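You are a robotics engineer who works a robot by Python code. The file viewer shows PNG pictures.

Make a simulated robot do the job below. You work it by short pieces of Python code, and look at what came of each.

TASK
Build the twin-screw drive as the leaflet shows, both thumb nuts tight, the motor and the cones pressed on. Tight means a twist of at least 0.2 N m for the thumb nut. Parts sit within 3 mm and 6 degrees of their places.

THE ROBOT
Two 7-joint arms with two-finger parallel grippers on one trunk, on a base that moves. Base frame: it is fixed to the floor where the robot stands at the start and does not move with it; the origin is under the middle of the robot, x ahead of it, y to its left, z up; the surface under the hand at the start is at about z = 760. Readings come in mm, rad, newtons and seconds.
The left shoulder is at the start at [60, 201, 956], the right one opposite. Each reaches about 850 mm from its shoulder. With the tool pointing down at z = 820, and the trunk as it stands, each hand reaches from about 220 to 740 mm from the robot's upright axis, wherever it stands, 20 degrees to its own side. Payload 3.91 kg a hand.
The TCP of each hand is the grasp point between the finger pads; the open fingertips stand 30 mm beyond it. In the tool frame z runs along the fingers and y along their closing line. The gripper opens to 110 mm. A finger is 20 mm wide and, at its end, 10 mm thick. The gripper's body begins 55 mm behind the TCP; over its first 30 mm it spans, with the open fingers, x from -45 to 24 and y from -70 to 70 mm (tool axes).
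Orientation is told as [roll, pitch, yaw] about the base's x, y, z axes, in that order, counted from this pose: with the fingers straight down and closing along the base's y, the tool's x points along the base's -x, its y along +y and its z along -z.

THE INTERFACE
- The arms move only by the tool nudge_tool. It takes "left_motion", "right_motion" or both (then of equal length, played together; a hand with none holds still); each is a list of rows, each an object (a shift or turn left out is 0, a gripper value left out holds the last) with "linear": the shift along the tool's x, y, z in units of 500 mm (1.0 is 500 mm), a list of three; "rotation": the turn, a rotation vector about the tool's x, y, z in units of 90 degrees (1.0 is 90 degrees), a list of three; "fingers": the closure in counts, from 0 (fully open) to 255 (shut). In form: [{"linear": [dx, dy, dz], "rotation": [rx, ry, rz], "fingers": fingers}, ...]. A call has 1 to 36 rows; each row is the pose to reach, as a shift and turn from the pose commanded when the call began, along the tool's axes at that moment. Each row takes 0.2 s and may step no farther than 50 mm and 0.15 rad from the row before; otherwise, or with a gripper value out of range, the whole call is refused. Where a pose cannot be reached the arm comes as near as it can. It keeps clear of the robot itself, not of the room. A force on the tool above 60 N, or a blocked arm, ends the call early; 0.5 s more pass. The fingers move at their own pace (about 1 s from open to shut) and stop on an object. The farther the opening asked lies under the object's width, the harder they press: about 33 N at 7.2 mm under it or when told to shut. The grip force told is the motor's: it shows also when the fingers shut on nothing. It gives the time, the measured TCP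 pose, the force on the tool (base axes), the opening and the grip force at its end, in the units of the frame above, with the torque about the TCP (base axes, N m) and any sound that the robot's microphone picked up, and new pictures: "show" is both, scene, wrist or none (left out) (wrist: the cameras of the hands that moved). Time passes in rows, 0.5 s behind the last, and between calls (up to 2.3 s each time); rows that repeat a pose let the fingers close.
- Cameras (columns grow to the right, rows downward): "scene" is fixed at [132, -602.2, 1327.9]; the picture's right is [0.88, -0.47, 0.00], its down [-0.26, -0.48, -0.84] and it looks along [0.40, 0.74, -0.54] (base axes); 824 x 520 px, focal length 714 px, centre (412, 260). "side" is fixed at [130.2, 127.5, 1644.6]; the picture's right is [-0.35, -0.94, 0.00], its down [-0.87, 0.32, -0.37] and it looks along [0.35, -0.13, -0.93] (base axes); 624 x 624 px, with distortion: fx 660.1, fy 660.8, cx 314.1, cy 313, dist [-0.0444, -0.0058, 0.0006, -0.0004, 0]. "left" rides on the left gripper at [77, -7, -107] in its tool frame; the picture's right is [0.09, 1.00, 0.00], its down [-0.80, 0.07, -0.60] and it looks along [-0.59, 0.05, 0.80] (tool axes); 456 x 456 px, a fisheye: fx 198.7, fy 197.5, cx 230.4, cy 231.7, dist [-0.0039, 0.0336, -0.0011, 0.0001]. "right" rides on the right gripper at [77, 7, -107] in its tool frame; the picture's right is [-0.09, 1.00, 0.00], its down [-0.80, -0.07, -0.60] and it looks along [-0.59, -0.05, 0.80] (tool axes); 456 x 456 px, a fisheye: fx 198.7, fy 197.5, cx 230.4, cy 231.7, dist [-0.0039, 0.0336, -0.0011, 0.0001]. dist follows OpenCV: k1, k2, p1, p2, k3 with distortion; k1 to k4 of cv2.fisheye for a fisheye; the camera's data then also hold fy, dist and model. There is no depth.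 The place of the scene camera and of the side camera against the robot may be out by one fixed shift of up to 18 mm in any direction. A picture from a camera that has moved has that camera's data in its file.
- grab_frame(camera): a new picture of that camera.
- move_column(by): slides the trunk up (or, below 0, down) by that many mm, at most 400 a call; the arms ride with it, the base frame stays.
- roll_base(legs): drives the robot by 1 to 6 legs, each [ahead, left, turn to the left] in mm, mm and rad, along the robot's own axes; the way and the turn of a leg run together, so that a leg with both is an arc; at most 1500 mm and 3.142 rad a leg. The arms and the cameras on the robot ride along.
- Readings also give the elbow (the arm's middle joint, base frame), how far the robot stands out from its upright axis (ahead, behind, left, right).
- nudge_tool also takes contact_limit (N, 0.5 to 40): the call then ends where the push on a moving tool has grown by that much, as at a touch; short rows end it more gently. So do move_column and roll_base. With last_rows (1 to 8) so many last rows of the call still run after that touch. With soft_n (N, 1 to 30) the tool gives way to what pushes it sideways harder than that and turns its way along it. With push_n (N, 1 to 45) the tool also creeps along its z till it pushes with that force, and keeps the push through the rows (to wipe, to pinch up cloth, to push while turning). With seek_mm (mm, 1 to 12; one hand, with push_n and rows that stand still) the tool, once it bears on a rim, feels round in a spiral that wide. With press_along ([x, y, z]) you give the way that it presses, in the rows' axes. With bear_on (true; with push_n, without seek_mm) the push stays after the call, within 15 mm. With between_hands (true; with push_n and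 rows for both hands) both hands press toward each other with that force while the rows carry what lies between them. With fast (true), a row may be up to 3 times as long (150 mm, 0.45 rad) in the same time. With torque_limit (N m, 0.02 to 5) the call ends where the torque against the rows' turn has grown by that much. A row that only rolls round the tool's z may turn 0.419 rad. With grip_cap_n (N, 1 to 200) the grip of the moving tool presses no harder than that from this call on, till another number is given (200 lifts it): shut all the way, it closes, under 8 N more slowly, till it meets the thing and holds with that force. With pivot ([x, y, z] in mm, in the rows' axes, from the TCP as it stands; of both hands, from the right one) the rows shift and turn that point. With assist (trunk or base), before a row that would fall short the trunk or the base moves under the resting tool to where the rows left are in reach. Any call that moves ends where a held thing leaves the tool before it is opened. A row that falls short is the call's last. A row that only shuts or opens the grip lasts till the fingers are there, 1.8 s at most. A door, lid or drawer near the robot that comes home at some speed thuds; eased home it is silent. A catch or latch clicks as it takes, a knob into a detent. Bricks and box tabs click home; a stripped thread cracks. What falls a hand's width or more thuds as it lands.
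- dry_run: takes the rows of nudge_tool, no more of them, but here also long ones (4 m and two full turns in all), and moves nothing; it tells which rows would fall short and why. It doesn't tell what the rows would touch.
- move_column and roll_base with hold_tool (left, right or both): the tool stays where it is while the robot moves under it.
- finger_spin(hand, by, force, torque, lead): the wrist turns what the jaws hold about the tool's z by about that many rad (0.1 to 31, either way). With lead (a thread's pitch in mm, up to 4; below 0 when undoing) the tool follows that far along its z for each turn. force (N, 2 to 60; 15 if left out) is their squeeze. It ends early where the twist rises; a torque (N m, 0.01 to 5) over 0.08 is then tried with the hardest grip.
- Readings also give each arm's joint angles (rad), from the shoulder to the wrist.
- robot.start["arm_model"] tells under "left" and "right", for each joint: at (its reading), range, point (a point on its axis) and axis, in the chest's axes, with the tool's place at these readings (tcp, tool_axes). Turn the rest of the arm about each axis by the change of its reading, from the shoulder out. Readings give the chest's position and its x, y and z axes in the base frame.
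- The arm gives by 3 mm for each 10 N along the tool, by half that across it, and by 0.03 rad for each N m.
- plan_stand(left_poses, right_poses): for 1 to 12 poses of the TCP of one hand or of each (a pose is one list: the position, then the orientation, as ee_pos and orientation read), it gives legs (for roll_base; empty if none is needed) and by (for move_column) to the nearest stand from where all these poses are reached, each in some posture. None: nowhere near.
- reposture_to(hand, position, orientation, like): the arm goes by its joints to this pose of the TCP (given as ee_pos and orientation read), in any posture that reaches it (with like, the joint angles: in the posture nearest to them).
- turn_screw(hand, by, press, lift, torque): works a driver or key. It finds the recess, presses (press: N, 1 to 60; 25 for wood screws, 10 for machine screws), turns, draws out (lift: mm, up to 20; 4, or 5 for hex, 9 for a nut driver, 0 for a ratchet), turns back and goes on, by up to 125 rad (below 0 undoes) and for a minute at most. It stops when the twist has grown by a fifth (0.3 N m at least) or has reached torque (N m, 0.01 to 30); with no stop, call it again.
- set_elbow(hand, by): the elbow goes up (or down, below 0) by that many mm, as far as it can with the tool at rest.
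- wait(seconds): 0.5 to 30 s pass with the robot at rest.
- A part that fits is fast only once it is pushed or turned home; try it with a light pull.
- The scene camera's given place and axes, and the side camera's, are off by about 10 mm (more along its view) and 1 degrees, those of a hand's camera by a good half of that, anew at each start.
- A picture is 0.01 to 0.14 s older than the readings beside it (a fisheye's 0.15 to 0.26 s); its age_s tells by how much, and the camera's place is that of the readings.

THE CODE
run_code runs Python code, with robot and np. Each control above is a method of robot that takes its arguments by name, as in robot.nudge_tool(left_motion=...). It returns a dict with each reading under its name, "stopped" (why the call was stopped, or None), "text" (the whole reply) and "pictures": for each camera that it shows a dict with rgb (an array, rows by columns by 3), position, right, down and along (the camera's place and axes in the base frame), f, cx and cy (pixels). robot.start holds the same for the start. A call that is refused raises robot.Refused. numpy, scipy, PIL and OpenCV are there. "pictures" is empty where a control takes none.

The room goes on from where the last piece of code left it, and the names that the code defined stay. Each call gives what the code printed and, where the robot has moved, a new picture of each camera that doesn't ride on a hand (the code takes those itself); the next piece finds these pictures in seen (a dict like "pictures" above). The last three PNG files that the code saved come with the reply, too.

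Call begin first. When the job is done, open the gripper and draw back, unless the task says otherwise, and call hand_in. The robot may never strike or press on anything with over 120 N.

Request:
begin()

```text
The code runs in /workdir/runs/start0.
time_s: 0.0
left_ee_pos: [428.7, 223.0, 1015.8]
left_orientation: [0.0, 0.002, 0.0]
left_contact_force: [-0.1, -0.1, 0.0]
left_torque: [0.01, -0.03, 0.0]
left_width: 110.0
left_finger_force: 0.1
left_joint angles: [-0.173, 0.209, 0.026, 1.599, -0.353, 1.414, 0.267]
left_elbow: [130.6, 302.3, 1271.1]
right_ee_pos: [407.6, -182.2, 1098.1]
right_orientation: [-0.001, 0.003, 0.002]
right_contact_force: [0.3, 0.8, -0.6]
right_torque: [-0.01, -0.01, -0.03]
right_width: 110.2
right_finger_force: 0.0
right_joint angles: [-0.223, 0.18, 0.188, 1.433, -0.356, 1.67, 0.4]
right_elbow: [118.7, -304.9, 1272.5]
trunk travel left (down, up): [-400.0, 190.0]
robot x, y, heading: [2.2, -0.0, -0.001]
stands out: [474.0, 287.0, 372.0, 377.0]
chest position: [1.9, -0.0, 955.9]
chest axes: [[1.0, 0.0, -0.0015], [0.0, 1.0, -0.0001], [0.0015, 0.0001, 1.0]]
at 0 s; pictures: scene, side
```

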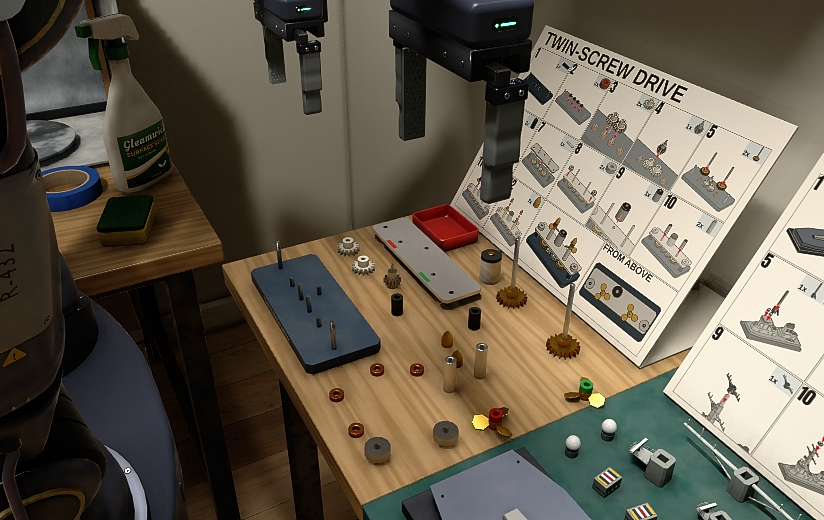

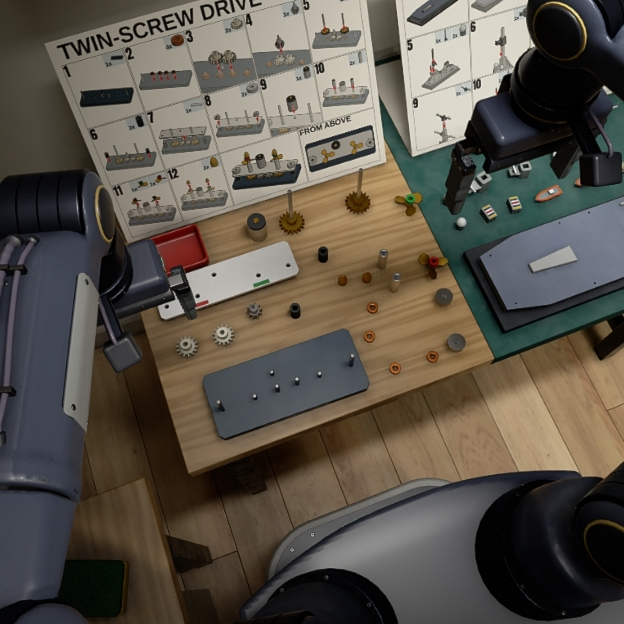

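```python
import numpy as np, cv2, json
from PIL import Image
print(robot.start.keys())
print({k:v for k,v in robot.start.items() if k not in ('pictures','text')})
def save(img,name,scale=1,crop=None):
    a=img
    if crop is not None:
        x0,y0,x1,y1=crop; a=a[y0:y1,x0:x1]
    if scale!=1: a=cv2.resize(a,None,fx=scale,fy=scale,interpolation=cv2.INTER_CUBIC)
    Image.fromarray(a).save(name)
r=robot.grab_frame(camera='left'); pl=r['pictures']['left']
print({k:v for k,v in pl.items() if k!='rgb'})
r=robot.grab_frame(camera='right'); pr=r['pictures']['right']
save(pl['rgb'],'l.png',2); save(pr['rgb'],'r.png',2)
ps=robot.start['pictures']['side']
print({k:v for k,v in ps.items() if k!='rgb'})
save(ps['rgb'],'s.png',4,(40,0,400,260))
```

```text
dict_keys(['stopped', 'text', 'time_s', 'left_ee_pos', 'left_orientation', 'left_contact_force', 'left_torque', 'left_width', 'left_finger_force', 'left_joint angles', 'left_elbow', 'right_ee_pos', 'right_orientation', 'right_contact_force', 'right_torque', 'right_width', 'right_finger_force', 'right_joint angles', 'right_elbow', 'trunk travel left (down, up)', 'robot x, y, heading', 'stands out', 'chest position', 'chest axes', 'pictures', 'arm_model'])
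{'stopped': None, 'time_s': 0.0, 'left_ee_pos': [428.7, 223.0, 1015.8], 'left_orientation': [0.0, 0.002, 0.0], 'left_contact_force': [-0.1, -0.1, 0.0], 'left_torque': [0.01, -0.03, 0.0], 'left_width': 110.0, 'left_finger_force': 0.1, 'left_joint angles': [-0.173, 0.209, 0.026, 1.599, -0.353, 1.414, 0.267], 'left_elbow': [130.6, 302.3, 1271.1], 'right_ee_pos': [407.6, -182.2, 1098.1], 'right_orientation': [-0.001, 0.003, 0.002], 'right_contact_force': [0.3, 0.8, -0.6], 'right_torque': [-0.01, -0.01, -0.03], 'right_width': 110.2, 'right_finger_force': 0.0, 'right_joint angles': [-0.223, 0.18, 0.188, 1.433, -0.356, 1.67, 0.4], 'right_elbow': [118.7, -304.9, 1272.5], 'trunk travel left (down, up)': [-400.0, 190.0], 'robot x, y, heading': [2.2, -0.0, -0.001], 'stands out': [474.0, 287.0, 372.0, 377.0], 'chest position': [1.9, -0.0, 955.9], 'chest axes': [[1.0, 0.0, -0.0015], [0.0, 1.0, -0.0001], [0.0015, 0.0001, 1.0]], 'arm_model': {'left': {'at': [-0.17209, 0.21031, 0.02618, 1.59855, -0.35291, 1.41407, 0.26773], 'range': [[-2.25147, 2.25147], [-1.46608, 2.05949], [-2.56563, 2.56563], [0.03491, 2.6529], [-2.86234, 2.86234], [-2.00713, 2.00713], [-3.00197, 3.00197]], 'point': [[58.8, 146.2, -150.9], [58.6, 201.3, 0.3], [79.3, 231.9, 94.8], [127.6, 303.3, 315.1], [222.8, 277.2, 299.7], [424.9, 221.8, 267.0], [425.1, 221.8, 197.0]], 'axis': [[-0.0014, 0.3428, 0.9394], [0.1718, 0.9255, -0.3375], [-0.2043, -0.3017, -0.9313], [0.1969, 0.9192, -0.341], [-0.9529, 0.2613, 0.1542], [0.2646, 0.9644, 0.0005], [-0.002, 0.0, 1.0]], 'slides': [False, False, False, False, False, False, False], 'tcp': [425.3, 221.8, 62.0], 'tool_axes': [[-1.0, 0.0, -0.002], [0.0, 1.0, 0.0], [0.002, 0.0, -1.0]]}, 'right': {'at': [-0.22323, 0.17977, 0.18832, 1.43292, -0.35535, 1.67063, 0.40038], 'range': [[-2.25147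, 2.25147], [-1.46608, 2.05949], [-2.56563, 2.56563], [0.03491, 2.6529], [-2.86234, 2.86234], [-2.00713, 2.00713], [-3.00197, 3.00197]], 'point': [[58.8, -146.3, -150.9], [58.6, -201.5, 0.3], [76.1, -231.9, 95.4], [117.1, -303.0, 317.4], [208.6, -264.3, 327.5], [403.0, -182.1, 349.0], [403.1, -182.1, 279.0]], 'axis': [[0.0014, 0.343, -0.9394], [-0.2218, 0.9161, 0.3341], [0.173, -0.3003, 0.9381], [-0.3976, 0.8501, 0.3454], [0.9163, 0.3874, 0.1014], [-0.3893, 0.9211, -0.0007], [0.002, 0.0001, -1.0]], 'slides': [False, False, False, False, False, False, False], 'tcp': [403.4, -182.1, 144.0], 'tool_axes': [[-1.0, 0.0004, -0.002], [0.0004, 1.0, 0.0001], [0.002, 0.0001, -1.0]]}}}
{'position': array([ 353.3,  215.3, 1123.3]), 'right': array([-8.830e-02,  9.961e-01, -3.000e-04]), 'down': array([0.8007, 0.0711, 0.5949]), 'along': array([ 0.5926,  0.0523, -0.8038]), 'f': 198.7, 'cx': 230.4, 'cy': 231.7, 'fy': 197.5, 'dist': array([-0.0039,  0.0336, -0.0011,  0.0001]), 'model': 'fisheye', 'age_s': 0.229}
{'position': array([ 130.2,  127.5, 1644.6]), 'right': array([-0.3492, -0.937 ,  0.    ]), 'down': array([-0.8702,  0.3243, -0.371 ]), 'along': array([ 0.3476, -0.1296, -0.9286]), 'f': 660.1, 'cx': 314.1, 'cy': 313.0, 'fy': 660.8, 'dist': array([-0.0444, -0.0058,  0.0006, -0.0004,  0.    ]), 'model': 'radial', 'age_s': 0.091}
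at 0 s; pictures: l.png, r.png, s.png
```

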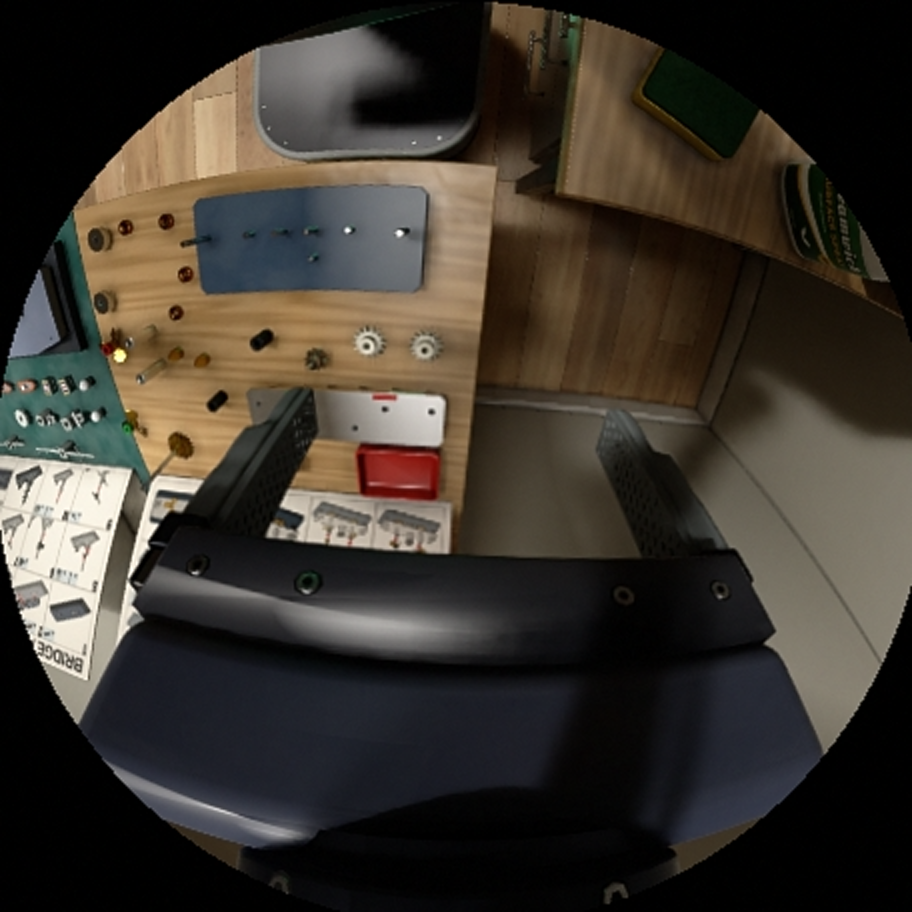

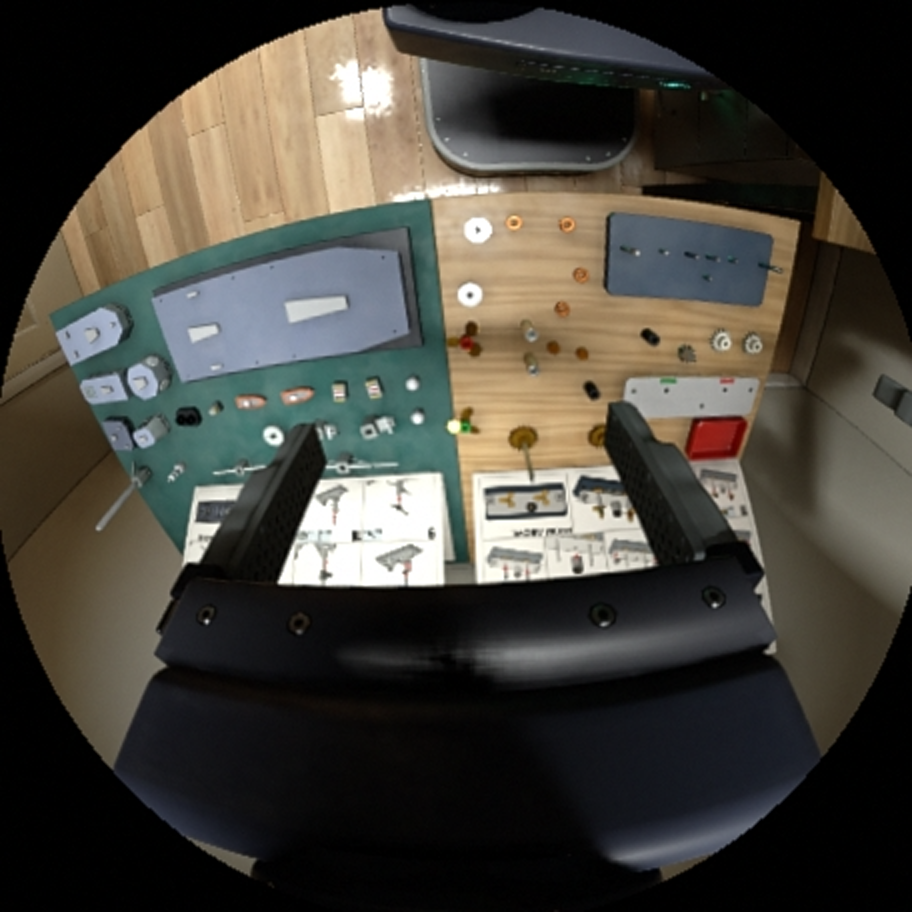

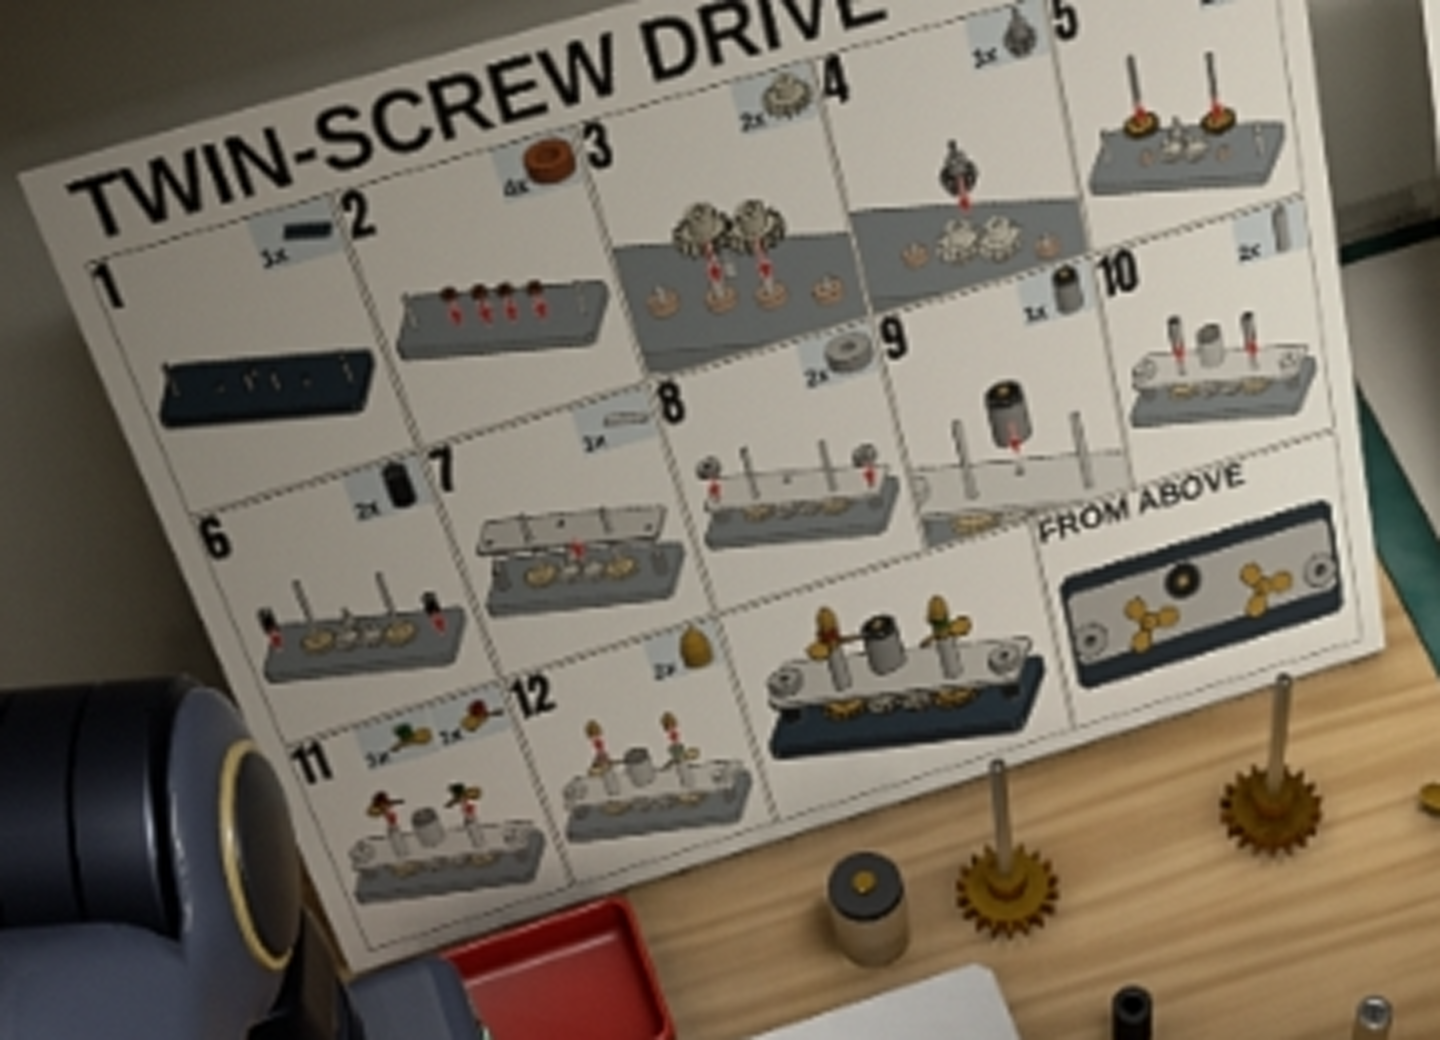

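```python
from scipy.spatial.transform import Rotation as Rot
from scipy.optimize import least_squares
import time, pickle
np.set_printoptions(precision=2,suppress=True,linewidth=160)
R0=np.diag([-1.,1,-1])
def rpy2R(o): return Rot.from_euler('xyz',o).as_matrix()@R0
def R2rpy(R): return Rot.from_matrix(R@R0.T).as_euler('xyz')
def camR(p):
    M=np.array([p['right'],p['down'],p['along']],float).T
    u,s,vt=np.linalg.svd(M); return u@vt
def proj_c(p,Xc):
    Xc=np.atleast_2d(Xc); fy=p.get('fy',p['f'])
    if p.get('model')=='fisheye':
        r=np.hypot(Xc[:,0],Xc[:,1])+1e-12; th=np.arctan2(r,Xc[:,2]); k=p['dist']
        td=th*(1+k[0]*th**2+k[1]*th**4+k[2]*th**6+k[3]*th**8)
        return np.c_[p['f']*td*Xc[:,0]/r+p['cx'],fy*td*Xc[:,1]/r+p['cy']]
    x=Xc[:,0]/Xc[:,2]; y=Xc[:,1]/Xc[:,2]
    if p.get('model')=='radial':
        k1,k2,p1,p2,k3=p['dist']; r2=x*x+y*y; g=1+k1*r2+k2*r2**2+k3*r2**3
        x,y=x*g+2*p1*x*y+p2*(r2+2*x*x), y*g+p1*(r2+2*y*y)+2*p2*x*y
    return np.c_[p['f']*x+p['cx'],fy*y+p['cy']]
def proj(p,X): return proj_c(p,(np.atleast_2d(X)-np.array(p['position']))@camR(p))
def ray_c(p,uv):
    uv=np.atleast_2d(np.array(uv,float)); fy=p.get('fy',p['f'])
    x=(uv[:,0]-p['cx'])/p['f']; y=(uv[:,1]-p['cy'])/fy
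    if p.get('model')=='fisheye':
        td=np.hypot(x,y)+1e-12; th=td.copy(); k=p['dist']
        for _ in range(20): th=td/(1+k[0]*th**2+k[1]*th**4+k[2]*th**6+k[3]*th**8)
        return np.c_[np.sin(th)*x/td,np.sin(th)*y/td,np.cos(th)]
    if p.get('model')=='radial':
        q=cv2.undistortPoints(np.c_[x,y].reshape(-1,1,2),np.eye(3),np.array(p['dist'])).reshape(-1,2); x,y=q[:,0],q[:,1]
    d=np.c_[x,y,np.ones_like(x)]; return d/np.linalg.norm(d,axis=1)[:,None]
def ray(p,uv): return ray_c(p,uv)@camR(p).T
def onz(p,uv,z):
    d=ray(p,uv); o=np.array(p['position']); return o+d*((z-o[2])/d[:,2])[:,None]
def tri(obs):
    A=np.zeros((3,3)); b=np.zeros(3)
    for p,uv in obs:
        d=ray(p,uv)[0]; M=np.eye(3)-np.outer(d,d); A+=M; b+=M@np.array(p['position'])
    X=np.linalg.solve(A,b); return X,[np.round(proj(p,X)[0]-np.array(uv),1) for p,uv in obs]
psc=robot.start['pictures']['scene']
print({k:v for k,v in psc.items() if k!='rgb'})
pts={'studL':((220,406),(280,267)),'studR':((351,363),(334,347)),'w1':((395,369),(336,396)),'w2':((433,357),(356,431)),'w3':((369,337),(377,370)),'w4':((373,308),(417,370)),
'gW1':((187,347),(348,247)),'gW2':((223,335),(363,265)),'nut1':((456,342),(377,447)),'nut2':((444,296),(446,431)),'leafBR':((386,162),(640,366)),'leafTL':((45,43),(547,25)),'tablecorner':((190,473),(223,264))}
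for k,(a,b) in pts.items(): print(k,tri([(ps,a),(psc,b)]),onz(ps,a,765),onz(psc,b,765))
save(psc['rgb'],'s.png',3,(220,180,660,500))
save(ps['rgb'],'s2.png',4,(140,160,490,460))
```

```text
{'position': array([ 132. , -602.2, 1327.9]), 'right': array([ 0.88, -0.47,  0.  ]), 'down': array([-0.26, -0.48, -0.84]), 'along': array([ 0.4 ,  0.74, -0.54]), 'f': 714.3, 'cx': 412.0, 'cy': 260.0, 'age_s': 0.118}
studL (array([355.89, 170.4 , 812.39]), [array([1.3, 5.5]), array([ 5.1, -2.3])]) [[376.65 172.23 765.  ]] [[368.   239.03 765.  ]]
studR (array([354.27,  -9.41, 807.97]), [array([0.9, 3.8]), array([ 4.1, -2. ])]) [[371.3  -17.25 765.  ]] [[366.73  38.4  765.  ]]
w1 (array([331.31, -65.13, 789.44]), [array([0.9, 3.3]), array([ 3.8, -1.9])]) [[341.81 -71.34 765.  ]] [[335.38 -41.5  765.  ]]
w2 (array([ 329.38, -120.58,  788.4 ]), [array([0.8, 3. ]), array([ 3.8, -1.9])]) [[ 339.25 -128.11  765.  ]] [[ 333.32 -100.27  765.  ]]
w3 (array([386.81, -49.37, 790.29]), [array([0.5, 2.5]), array([ 2.8, -1.4])]) [[398.11 -55.28 765.  ]] [[394.84 -24.08 765.  ]]
w4 (array([425.4 , -70.86, 790.51]), [array([0.4, 1.9]), array([ 2.1, -1.1])]) [[437.11 -77.42 765.  ]] [[436.2  -46.22 765.  ]]
gW1 (array([456.23, 188.1 , 802.22]), [array([0.4, 2. ]), array([ 1.8, -0.9])]) [[473.73 190.44 765.  ]] [[475.79 242.91 765.  ]]
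gW2 (array([455.86, 137.42, 801.58]), [array([0.4, 2.1]), array([ 1.9, -1. ])]) [[473.13 137.44 765.  ]] [[474.9  187.75 765.  ]]
nut1 (array([ 336.02, -156.47,  796.27]), [array([0.8, 3. ]), array([ 3.9, -2. ])]) [[ 348.13 -167.8   765.  ]] [[ 343.25 -130.81  765.  ]]
nut2 (array([ 405.22, -169.76,  795.71]), [array([0.4, 2.2]), array([ 2.7, -1.5])]) [[ 418.48 -181.37  765.  ]] [[ 417.41 -145.27  765.  ]]
leafBR (array([ 647.19, -183.48,  789.42]), [array([-0. , -0.6]), array([-0.7,  0.4])]) [[ 660.92 -191.95  765.  ]] [[ 671.79 -164.31  765.  ]]
leafTL (array([ 786.81,  220.99, 1054.5 ]), [array([-0.3, -3.9]), array([-2.4,  2.1])]) [[1099.91  268.11  765.  ]] [[1500.65 1108.22  765.  ]]
tablecorner (array([293.04, 232.27, 799.29]), [array([0.9, 3.7]), array([ 3.3, -1.3])]) [[304.66 236.31 765.  ]] [[298.26 285.25 765.  ]]
at 0 s; pictures: s.png, s2.png
```

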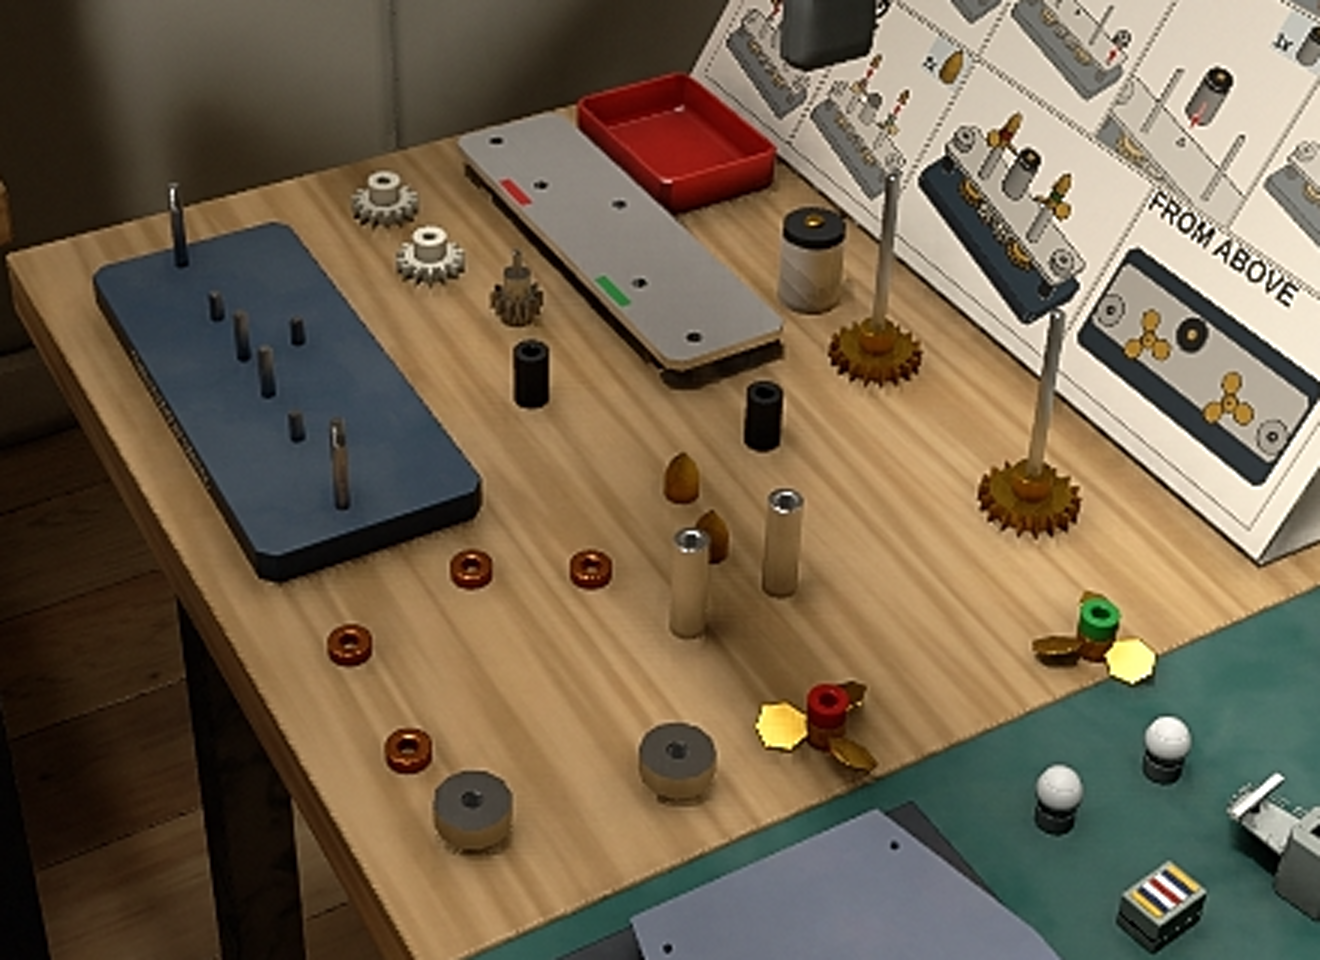

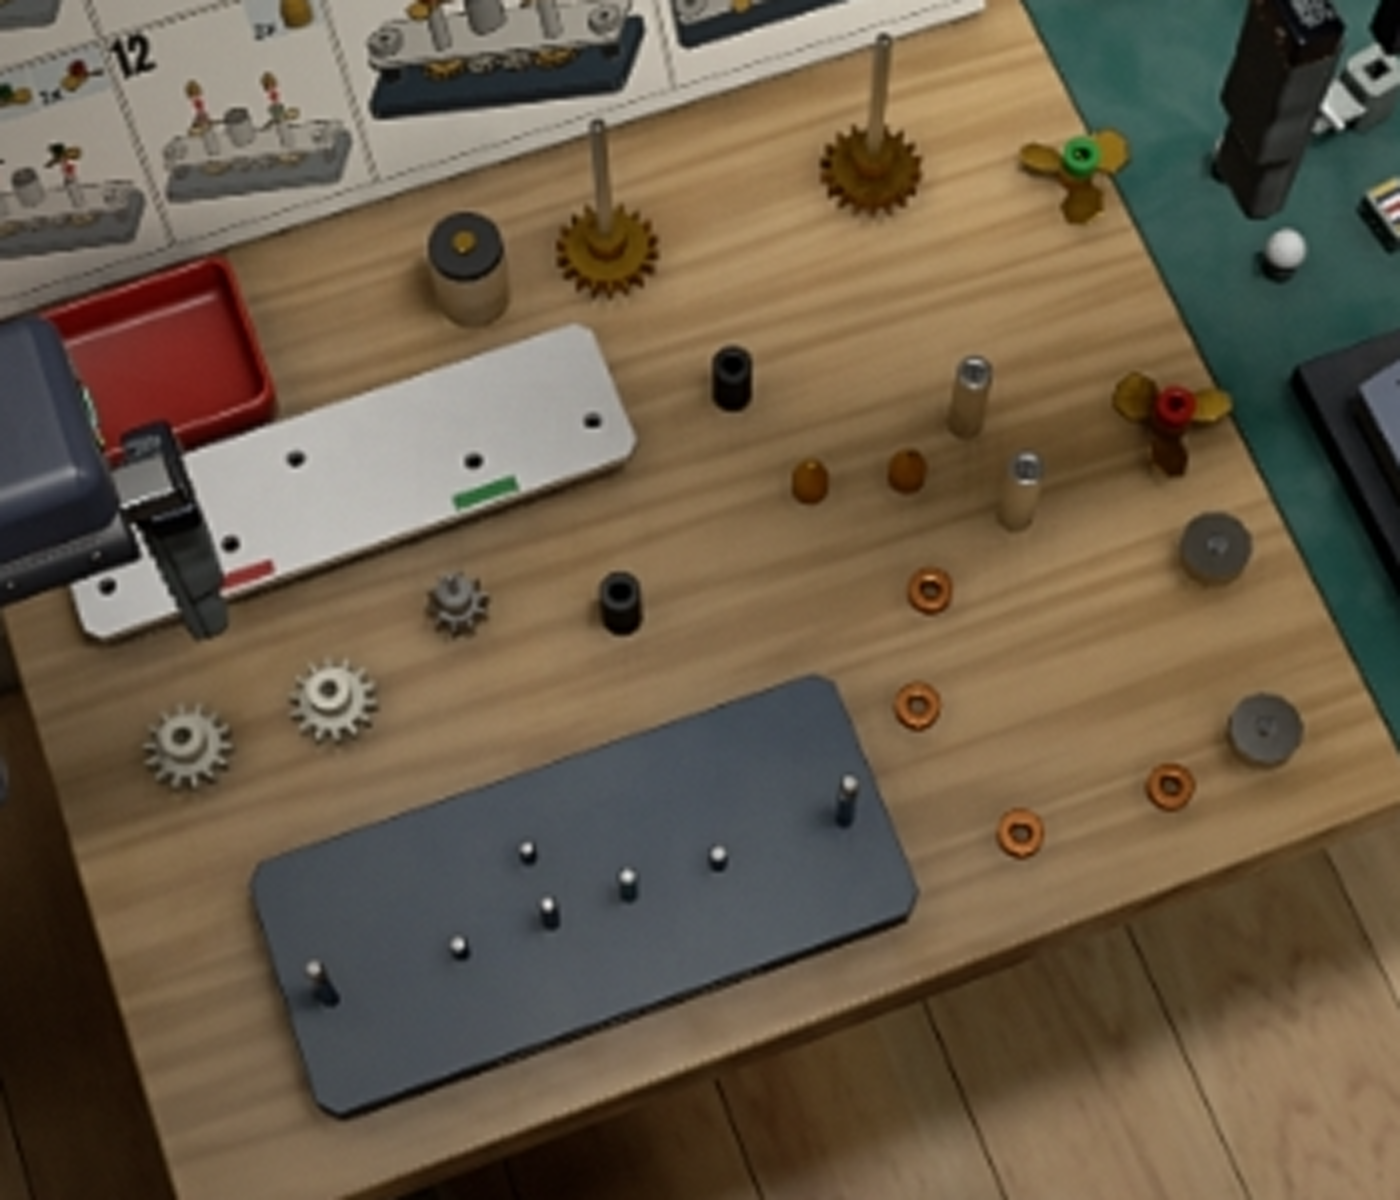

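```python
S={'r':robot.start}
def upd(r):
    if 'left_ee_pos' in r: S['r']=r
    return r
def pose(h):
    r=S['r']; return np.array(r[h+'_ee_pos'],float),rpy2R(r[h+'_orientation'])
def stat(h,r=None):
    r=r or S['r']
    print(h,'t',r['time_s'],'pos',r[h+'_ee_pos'],'ori',r[h+'_orientation'],'F',r[h+'_contact_force'],'T',r[h+'_torque'],'w',r[h+'_width'],'gf',r[h+'_finger_force'],'stop:',r['stopped'])
def w2c(w): return float(np.clip(255*(1-w/110.),0,255))
def Ryaw(deg,pitch=0,roll=0): return Rot.from_euler('z',deg,degrees=True).as_matrix()@Rot.from_euler('xy',[roll,pitch],degrees=True).as_matrix()@R0
def mkrows(h,way,step=40,rstep=0.13,w=None):
    p0,Ra=pose(h); rows=[]; pp,Rp=p0,Ra
    for item in way:
        p,R=item[0],item[1]; st=item[2] if len(item)>2 else step
        p=pp if p is None else np.array(p,float); R=Rp if R is None else R
        rv=Rot.from_matrix(Rp.T@R).as_rotvec()
        n=int(max(1,np.ceil(np.linalg.norm(p-pp)/st),np.ceil(np.linalg.norm(rv)/rstep)))
        for i in range(1,n+1):
            q=pp+(p-pp)*i/n; Q=Rp@Rot.from_rotvec(rv*i/n).as_matrix()
            row={'linear':(Ra.T@(q-p0)/500).tolist(),'rotation':(Rot.from_matrix(Ra.T@Q).as_rotvec()/(np.pi/2)).tolist()}
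            if w is not None: row['fingers']=w2c(w)
            rows.append(row)
        pp,Rp=p,R
    return rows
def nud(h,rows,**kw): return upd(robot.nudge_tool(**{h+'_motion':rows},**kw))
def path(h,way,step=40,w=None,hold=1,quiet=False,**kw):
    rows=mkrows(h,way,step,w=w); rows+= [rows[-1]]*hold
    assert len(rows)<=36,len(rows)
    r=nud(h,rows,**kw)
    if not quiet or r['stopped']: stat(h)
    return r
def mv(h,p=None,R=None,**kw): return path(h,[(p,R)],**kw)
def shot(h):
    r=robot.grab_frame(camera=h); upd(r); p=dict(r['pictures'][h])
    if h in('left','right'):
        p['tp'],p['tR']=pose(h); p['hand']=h
    return p
r=robot.grab_frame(camera='left'); print(r.keys()); print(r['text'])
r=mv('left',[420,100,930],Ryaw(0)); print(r['text'])
p=shot('left'); save(p['rgb'],'l.png',2)
```

```text
dict_keys(['stopped', 'text', 'taken', 'pictures'])
taken
left t 2.1 pos [417.6, 99.3, 931.6] ori [0.0, 0.002, 0.0] F [0.6, 0.2, 0.2] T [0.02, -0.01, 0.02] w 110.0 gf 0.0 stop: None
time_s: 2.1
left_ee_pos: [417.6, 99.3, 931.6]
left_orientation: [0.0, 0.002, 0.0]
left_contact_force: [0.6, 0.2, 0.2]
left_torque: [0.02, -0.01, 0.02]
left_width: 110.0
left_finger_force: 0.0
left_joint angles: [-0.346, 0.403, 0.087, 1.768, -0.386, 1.152, 0.621]
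left_elbow: [187.5, 265.5, 1261.8]
right_ee_pos: [407.5, -182.3, 1097.9]
right_orientation: [-0.001, 0.003, 0.002]
right_contact_force: [-0.1, 0.4, -0.2]
right_torque: [-0.01, 0.01, 0.0]
right_width: 110.2
right_finger_force: 0.1
right_joint angles: [-0.223, 0.18, 0.188, 1.433, -0.354, 1.67, 0.401]
right_elbow: [118.7, -304.9, 1272.5]
left joints allow a turn about the tool's z of: [4.189, -3.665]
trunk travel left (down, up): [-400.0, 190.0]
robot x, y, heading: [2.2, -0.0, -0.001]
stands out: [471.0, 287.0, 335.0, 378.0]
chest position: [2.0, -0.3, 955.9]
chest axes: [[1.0, 0.0, -0.0015], [0.0, 1.0, 0.0002], [0.0015, -0.0002, 1.0]]
at 2 s; pictures: scene, side, l.png
```

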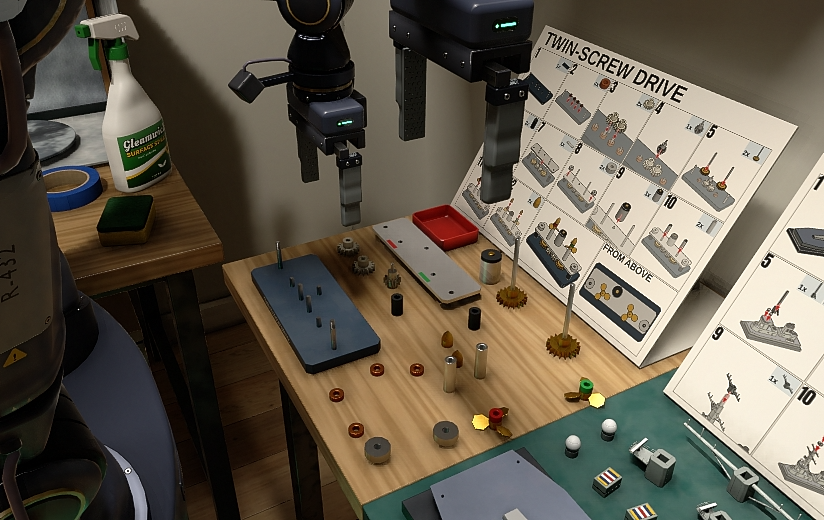

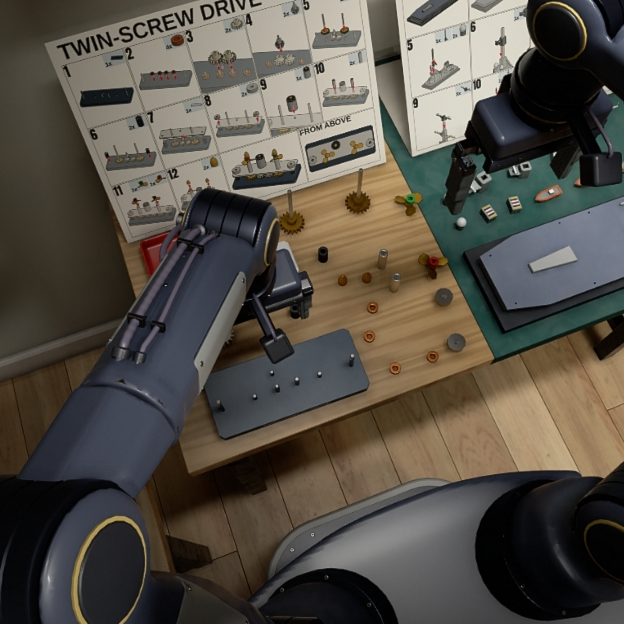

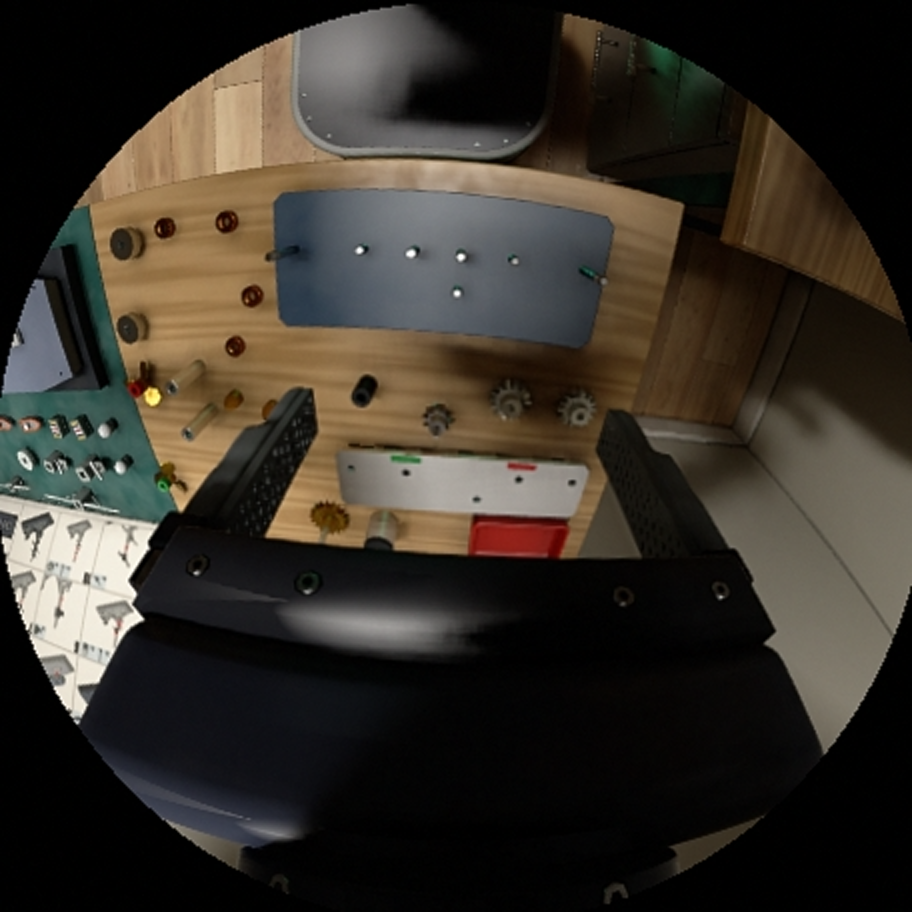

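```python
r=mv('right',[440,-330,1190],Ryaw(0))
r=mv('left',[380,200,930],Ryaw(0))
def avgshot(c,n=6):
    ims=[robot.grab_frame(camera=c)['pictures'][c]['rgb'].astype(np.float32) for _ in range(n)]
    return np.clip(np.mean(ims,0),0,255).astype(np.uint8)
a=avgshot('scene'); b=avgshot('side')
def rect(img,src,W=1500,H=1150):
    M=cv2.getPerspectiveTransform(np.float32(src),np.float32([[0,0],[W,0],[W,H],[0,H]]))
    return cv2.warpPerspective(img,M,(W,H),flags=cv2.INTER_CUBIC)
save(rect(a,[(547,25),(797,126),(640,366),(449,208)]),'leaf1.png')
save(rect(b,[(45,43),(361,-32),(386,162),(128,243)]),'leaf2.png')
```

```text
right t 4.3 pos [438.8, -330.5, 1188.3] ori [-0.001, 0.003, 0.002] F [-0.2, 0.1, 0.3] T [0.02, -0.03, -0.01] w 110.2 gf 0.0 stop: None
left t 5.5 pos [380.2, 199.6, 928.7] ori [-0.001, 0.002, 0.0] F [0.4, -0.7, 0.9] T [-0.02, -0.02, 0.01] w 110.0 gf 0.0 stop: None
at 5 s; pictures: scene, side, leaf1.png, leaf2.png
```

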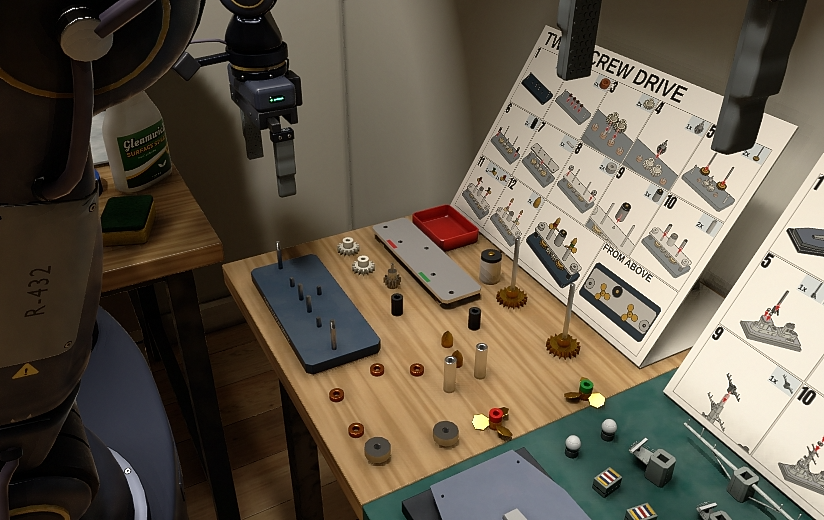

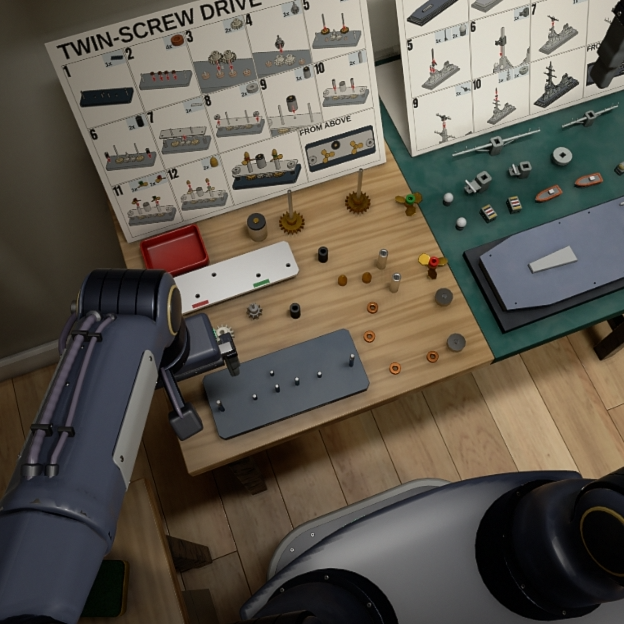

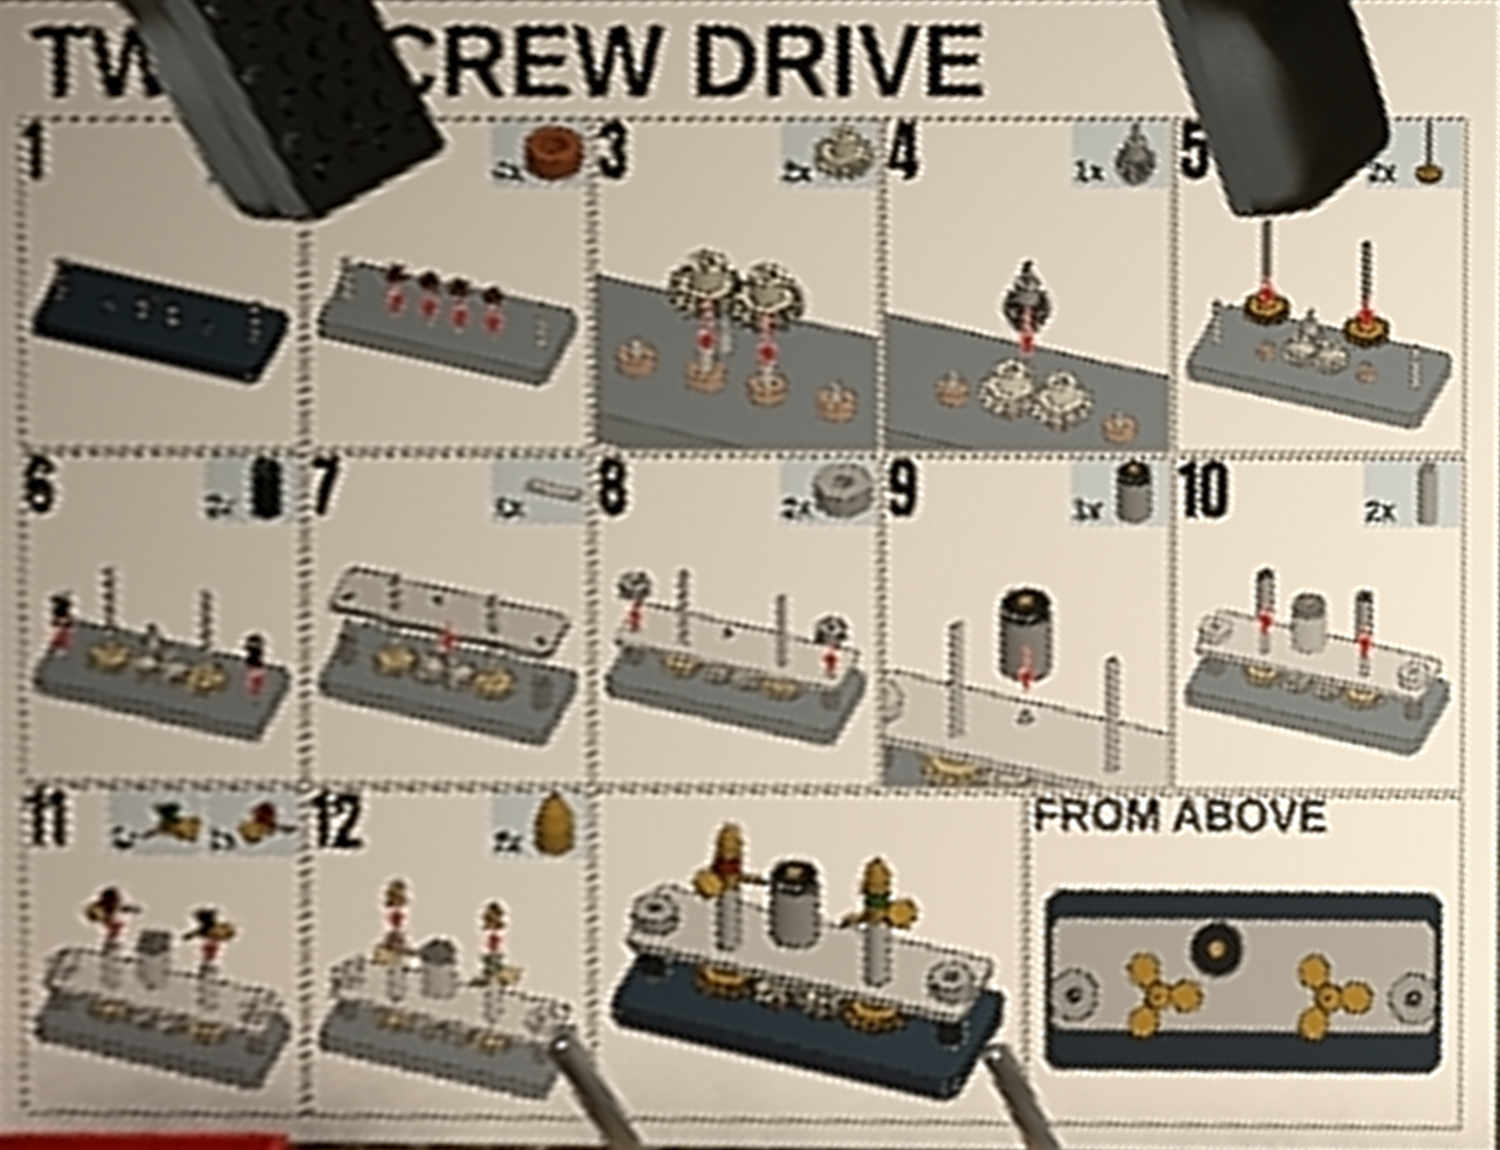

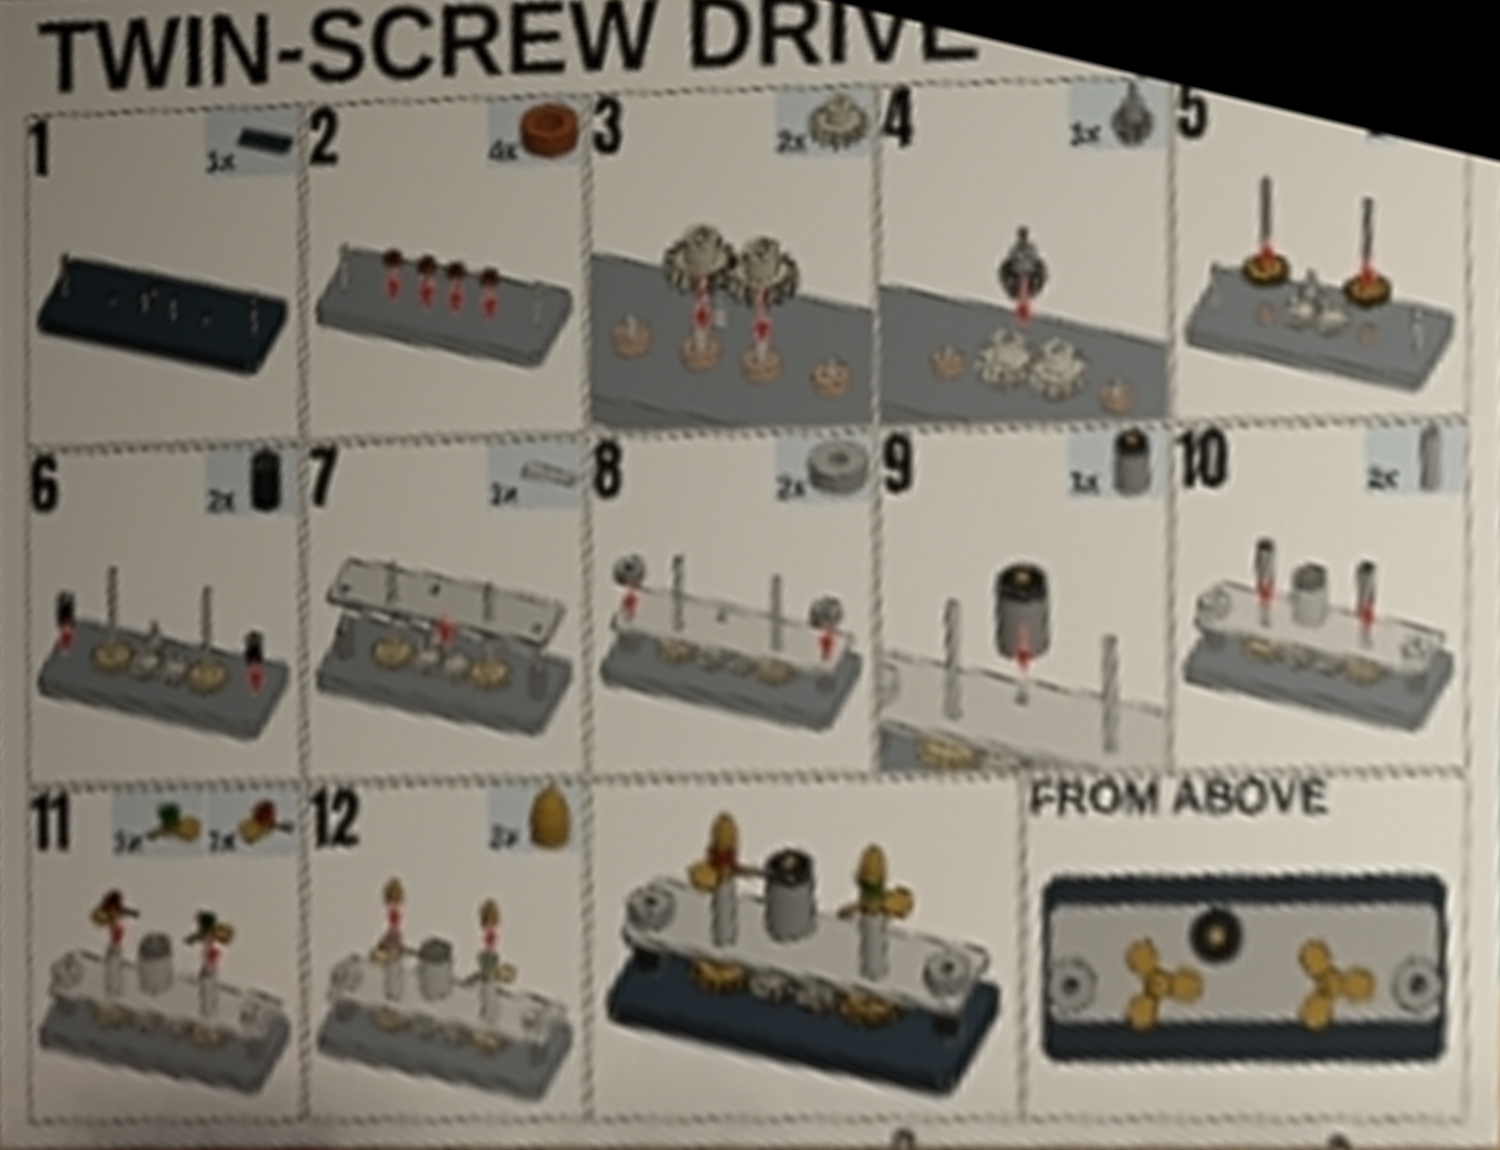

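```python
def shotn(h,n=3):
    p=shot(h); ims=[p['rgb'].astype(np.float32)]
    for _ in range(n-1): ims.append(robot.grab_frame(camera=h)['pictures'][h]['rgb'].astype(np.float32))
    p['rgb']=np.clip(np.mean(ims,0)+.5,0,255).astype(np.uint8); return p
SV=[]
for (x,y,z,yaw,pit) in [(440,160,880,0,0),(430,80,870,0,0),(440,10,880,0,0),(420,80,875,45,0),(400,60,885,90,0),(420,80,875,-45,0),(400,90,885,-90,0),(500,100,900,-30,0),(530,60,915,0,0),(500,-90,915,0,0),(430,-100,880,0,0),(400,-100,880,-50,0),(420,-60,885,50,0),(450,60,890,0,-20),(380,60,890,0,15)]:
    r=mv('left',[x,y,z],Ryaw(yaw,pit),hold=2)
    SV.append(shotn('left'))
def montage(ims,nc,name,scale=1):
    h,w=ims[0].shape[:2]; nr=-(-len(ims)//nc); M=np.zeros((nr*h,nc*w,3),np.uint8)
    for i,a in enumerate(ims): M[i//nc*h:i//nc*h+h,i%nc*w:i%nc*w+w]=a
    save(M,name,scale)
montage([p['rgb'][:300] for p in SV],4,'m.png')
for p in SV[:5]:
    print(p['tR'].T@(p['position']-p['tp']), Rot.from_matrix(p['tR'].T@camR(p)).as_rotvec()*100)
```

```text
left t 6.6 pos [441.7, 158.9, 879.0] ori [0.001, -0.004, 0.0] F [0.9, 0.1, -0.4] T [0.04, 0.0, -0.02] w 110.0 gf 0.0 stop: None
left t 7.8 pos [429.6, 81.3, 871.3] ori [0.001, -0.006, 0.0] F [-0.6, 0.6, -0.2] T [0.02, 0.0, 0.0] w 110.0 gf 0.1 stop: None
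left t 8.7 pos [440.7, 8.9, 878.9] ori [-0.002, 0.006, 0.0] F [0.0, -1.2, -0.7] T [-0.01, 0.02, -0.03] w 110.0 gf 0.1 stop: None
left t 10.7 pos [419.6, 81.5, 876.3] ori [0.002, 0.002, 0.788] F [0.1, 0.3, 0.2] T [-0.02, 0.0, 0.0] w 110.0 gf 0.0 stop: None
left t 12.6 pos [398.1, 59.0, 885.9] ori [-0.003, 0.001, 1.574] F [0.7, -0.3, -0.5] T [0.01, -0.01, 0.02] w 110.0 gf 0.1 stop: None
left t 17.1 pos [420.7, 80.5, 873.3] ori [0.002, -0.005, -0.795] F [-0.1, -0.3, 0.5] T [-0.01, 0.0, -0.01] w 110.0 gf 0.1 stop: None
left t 18.8 pos [401.3, 90.4, 887.4] ori [-0.006, 0.003, -1.568] F [-0.2, 0.8, 0.0] T [0.01, -0.03, 0.02] w 110.0 gf 0.1 stop: None
left t 21.1 pos [498.5, 100.5, 897.4] ori [0.0, 0.002, -0.525] F [0.1, -0.5, 0.4] T [-0.01, 0.02, 0.02] w 110.0 gf 0.2 stop: None
left t 22.6 pos [530.7, 59.3, 917.7] ori [0.0, -0.002, 0.001] F [-0.3, -0.2, 0.2] T [-0.01, 0.05, 0.0] w 110.0 gf 0.0 stop: None
left t 24.0 pos [498.9, -90.7, 912.9] ori [0.001, -0.002, 0.0] F [-0.2, 0.2, 0.1] T [0.04, 0.0, -0.02] w 110.0 gf 0.1 stop: None
left t 24.8 pos [431.3, -101.4, 883.3] ori [0.0, -0.004, 0.0] F [0.3, 0.1, 0.8] T [0.02, -0.03, 0.01] w 110.0 gf 0.1 stop: None
left t 26.7 pos [400.8, -98.7, 878.3] ori [-0.001, 0.003, -0.874] F [-0.3, -0.4, -1.1] T [0.02, 0.0, -0.04] w 110.0 gf 0.1 stop: None
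left t 30.0 pos [419.3, -60.2, 885.7] ori [0.003, 0.005, 0.876] F [0.0, -0.1, 0.3] T [-0.02, 0.02, -0.03] w 110.0 gf 0.1 stop: None
left t 32.2 pos [449.4, 59.1, 889.0] ori [-0.002, -0.352, -0.002] F [0.3, -0.5, 0.4] T [0.0, 0.02, 0.0] w 110.0 gf 0.0 stop: None
left t 33.9 pos [379.8, 62.8, 890.9] ori [0.003, 0.26, 0.0] F [-0.1, 0.2, -0.1] T [-0.03, -0.01, -0.01] w 110.0 gf 0.1 stop: None
[  76.77   -5.09 -107.11] [-51.29 -47.03 142.83]
[  76.96   -6.29 -106.47] [-51.33 -46.84 142.8 ]
[  75.55   -7.01 -107.43] [-51.29 -46.91 142.89]
[  77.38   -5.88 -106.86] [-51.3  -47.01 143.11]
[  78.64   -9.56 -105.39] [-51.46 -46.97 142.79]
at 34 s; pictures: scene, side, m.png
```

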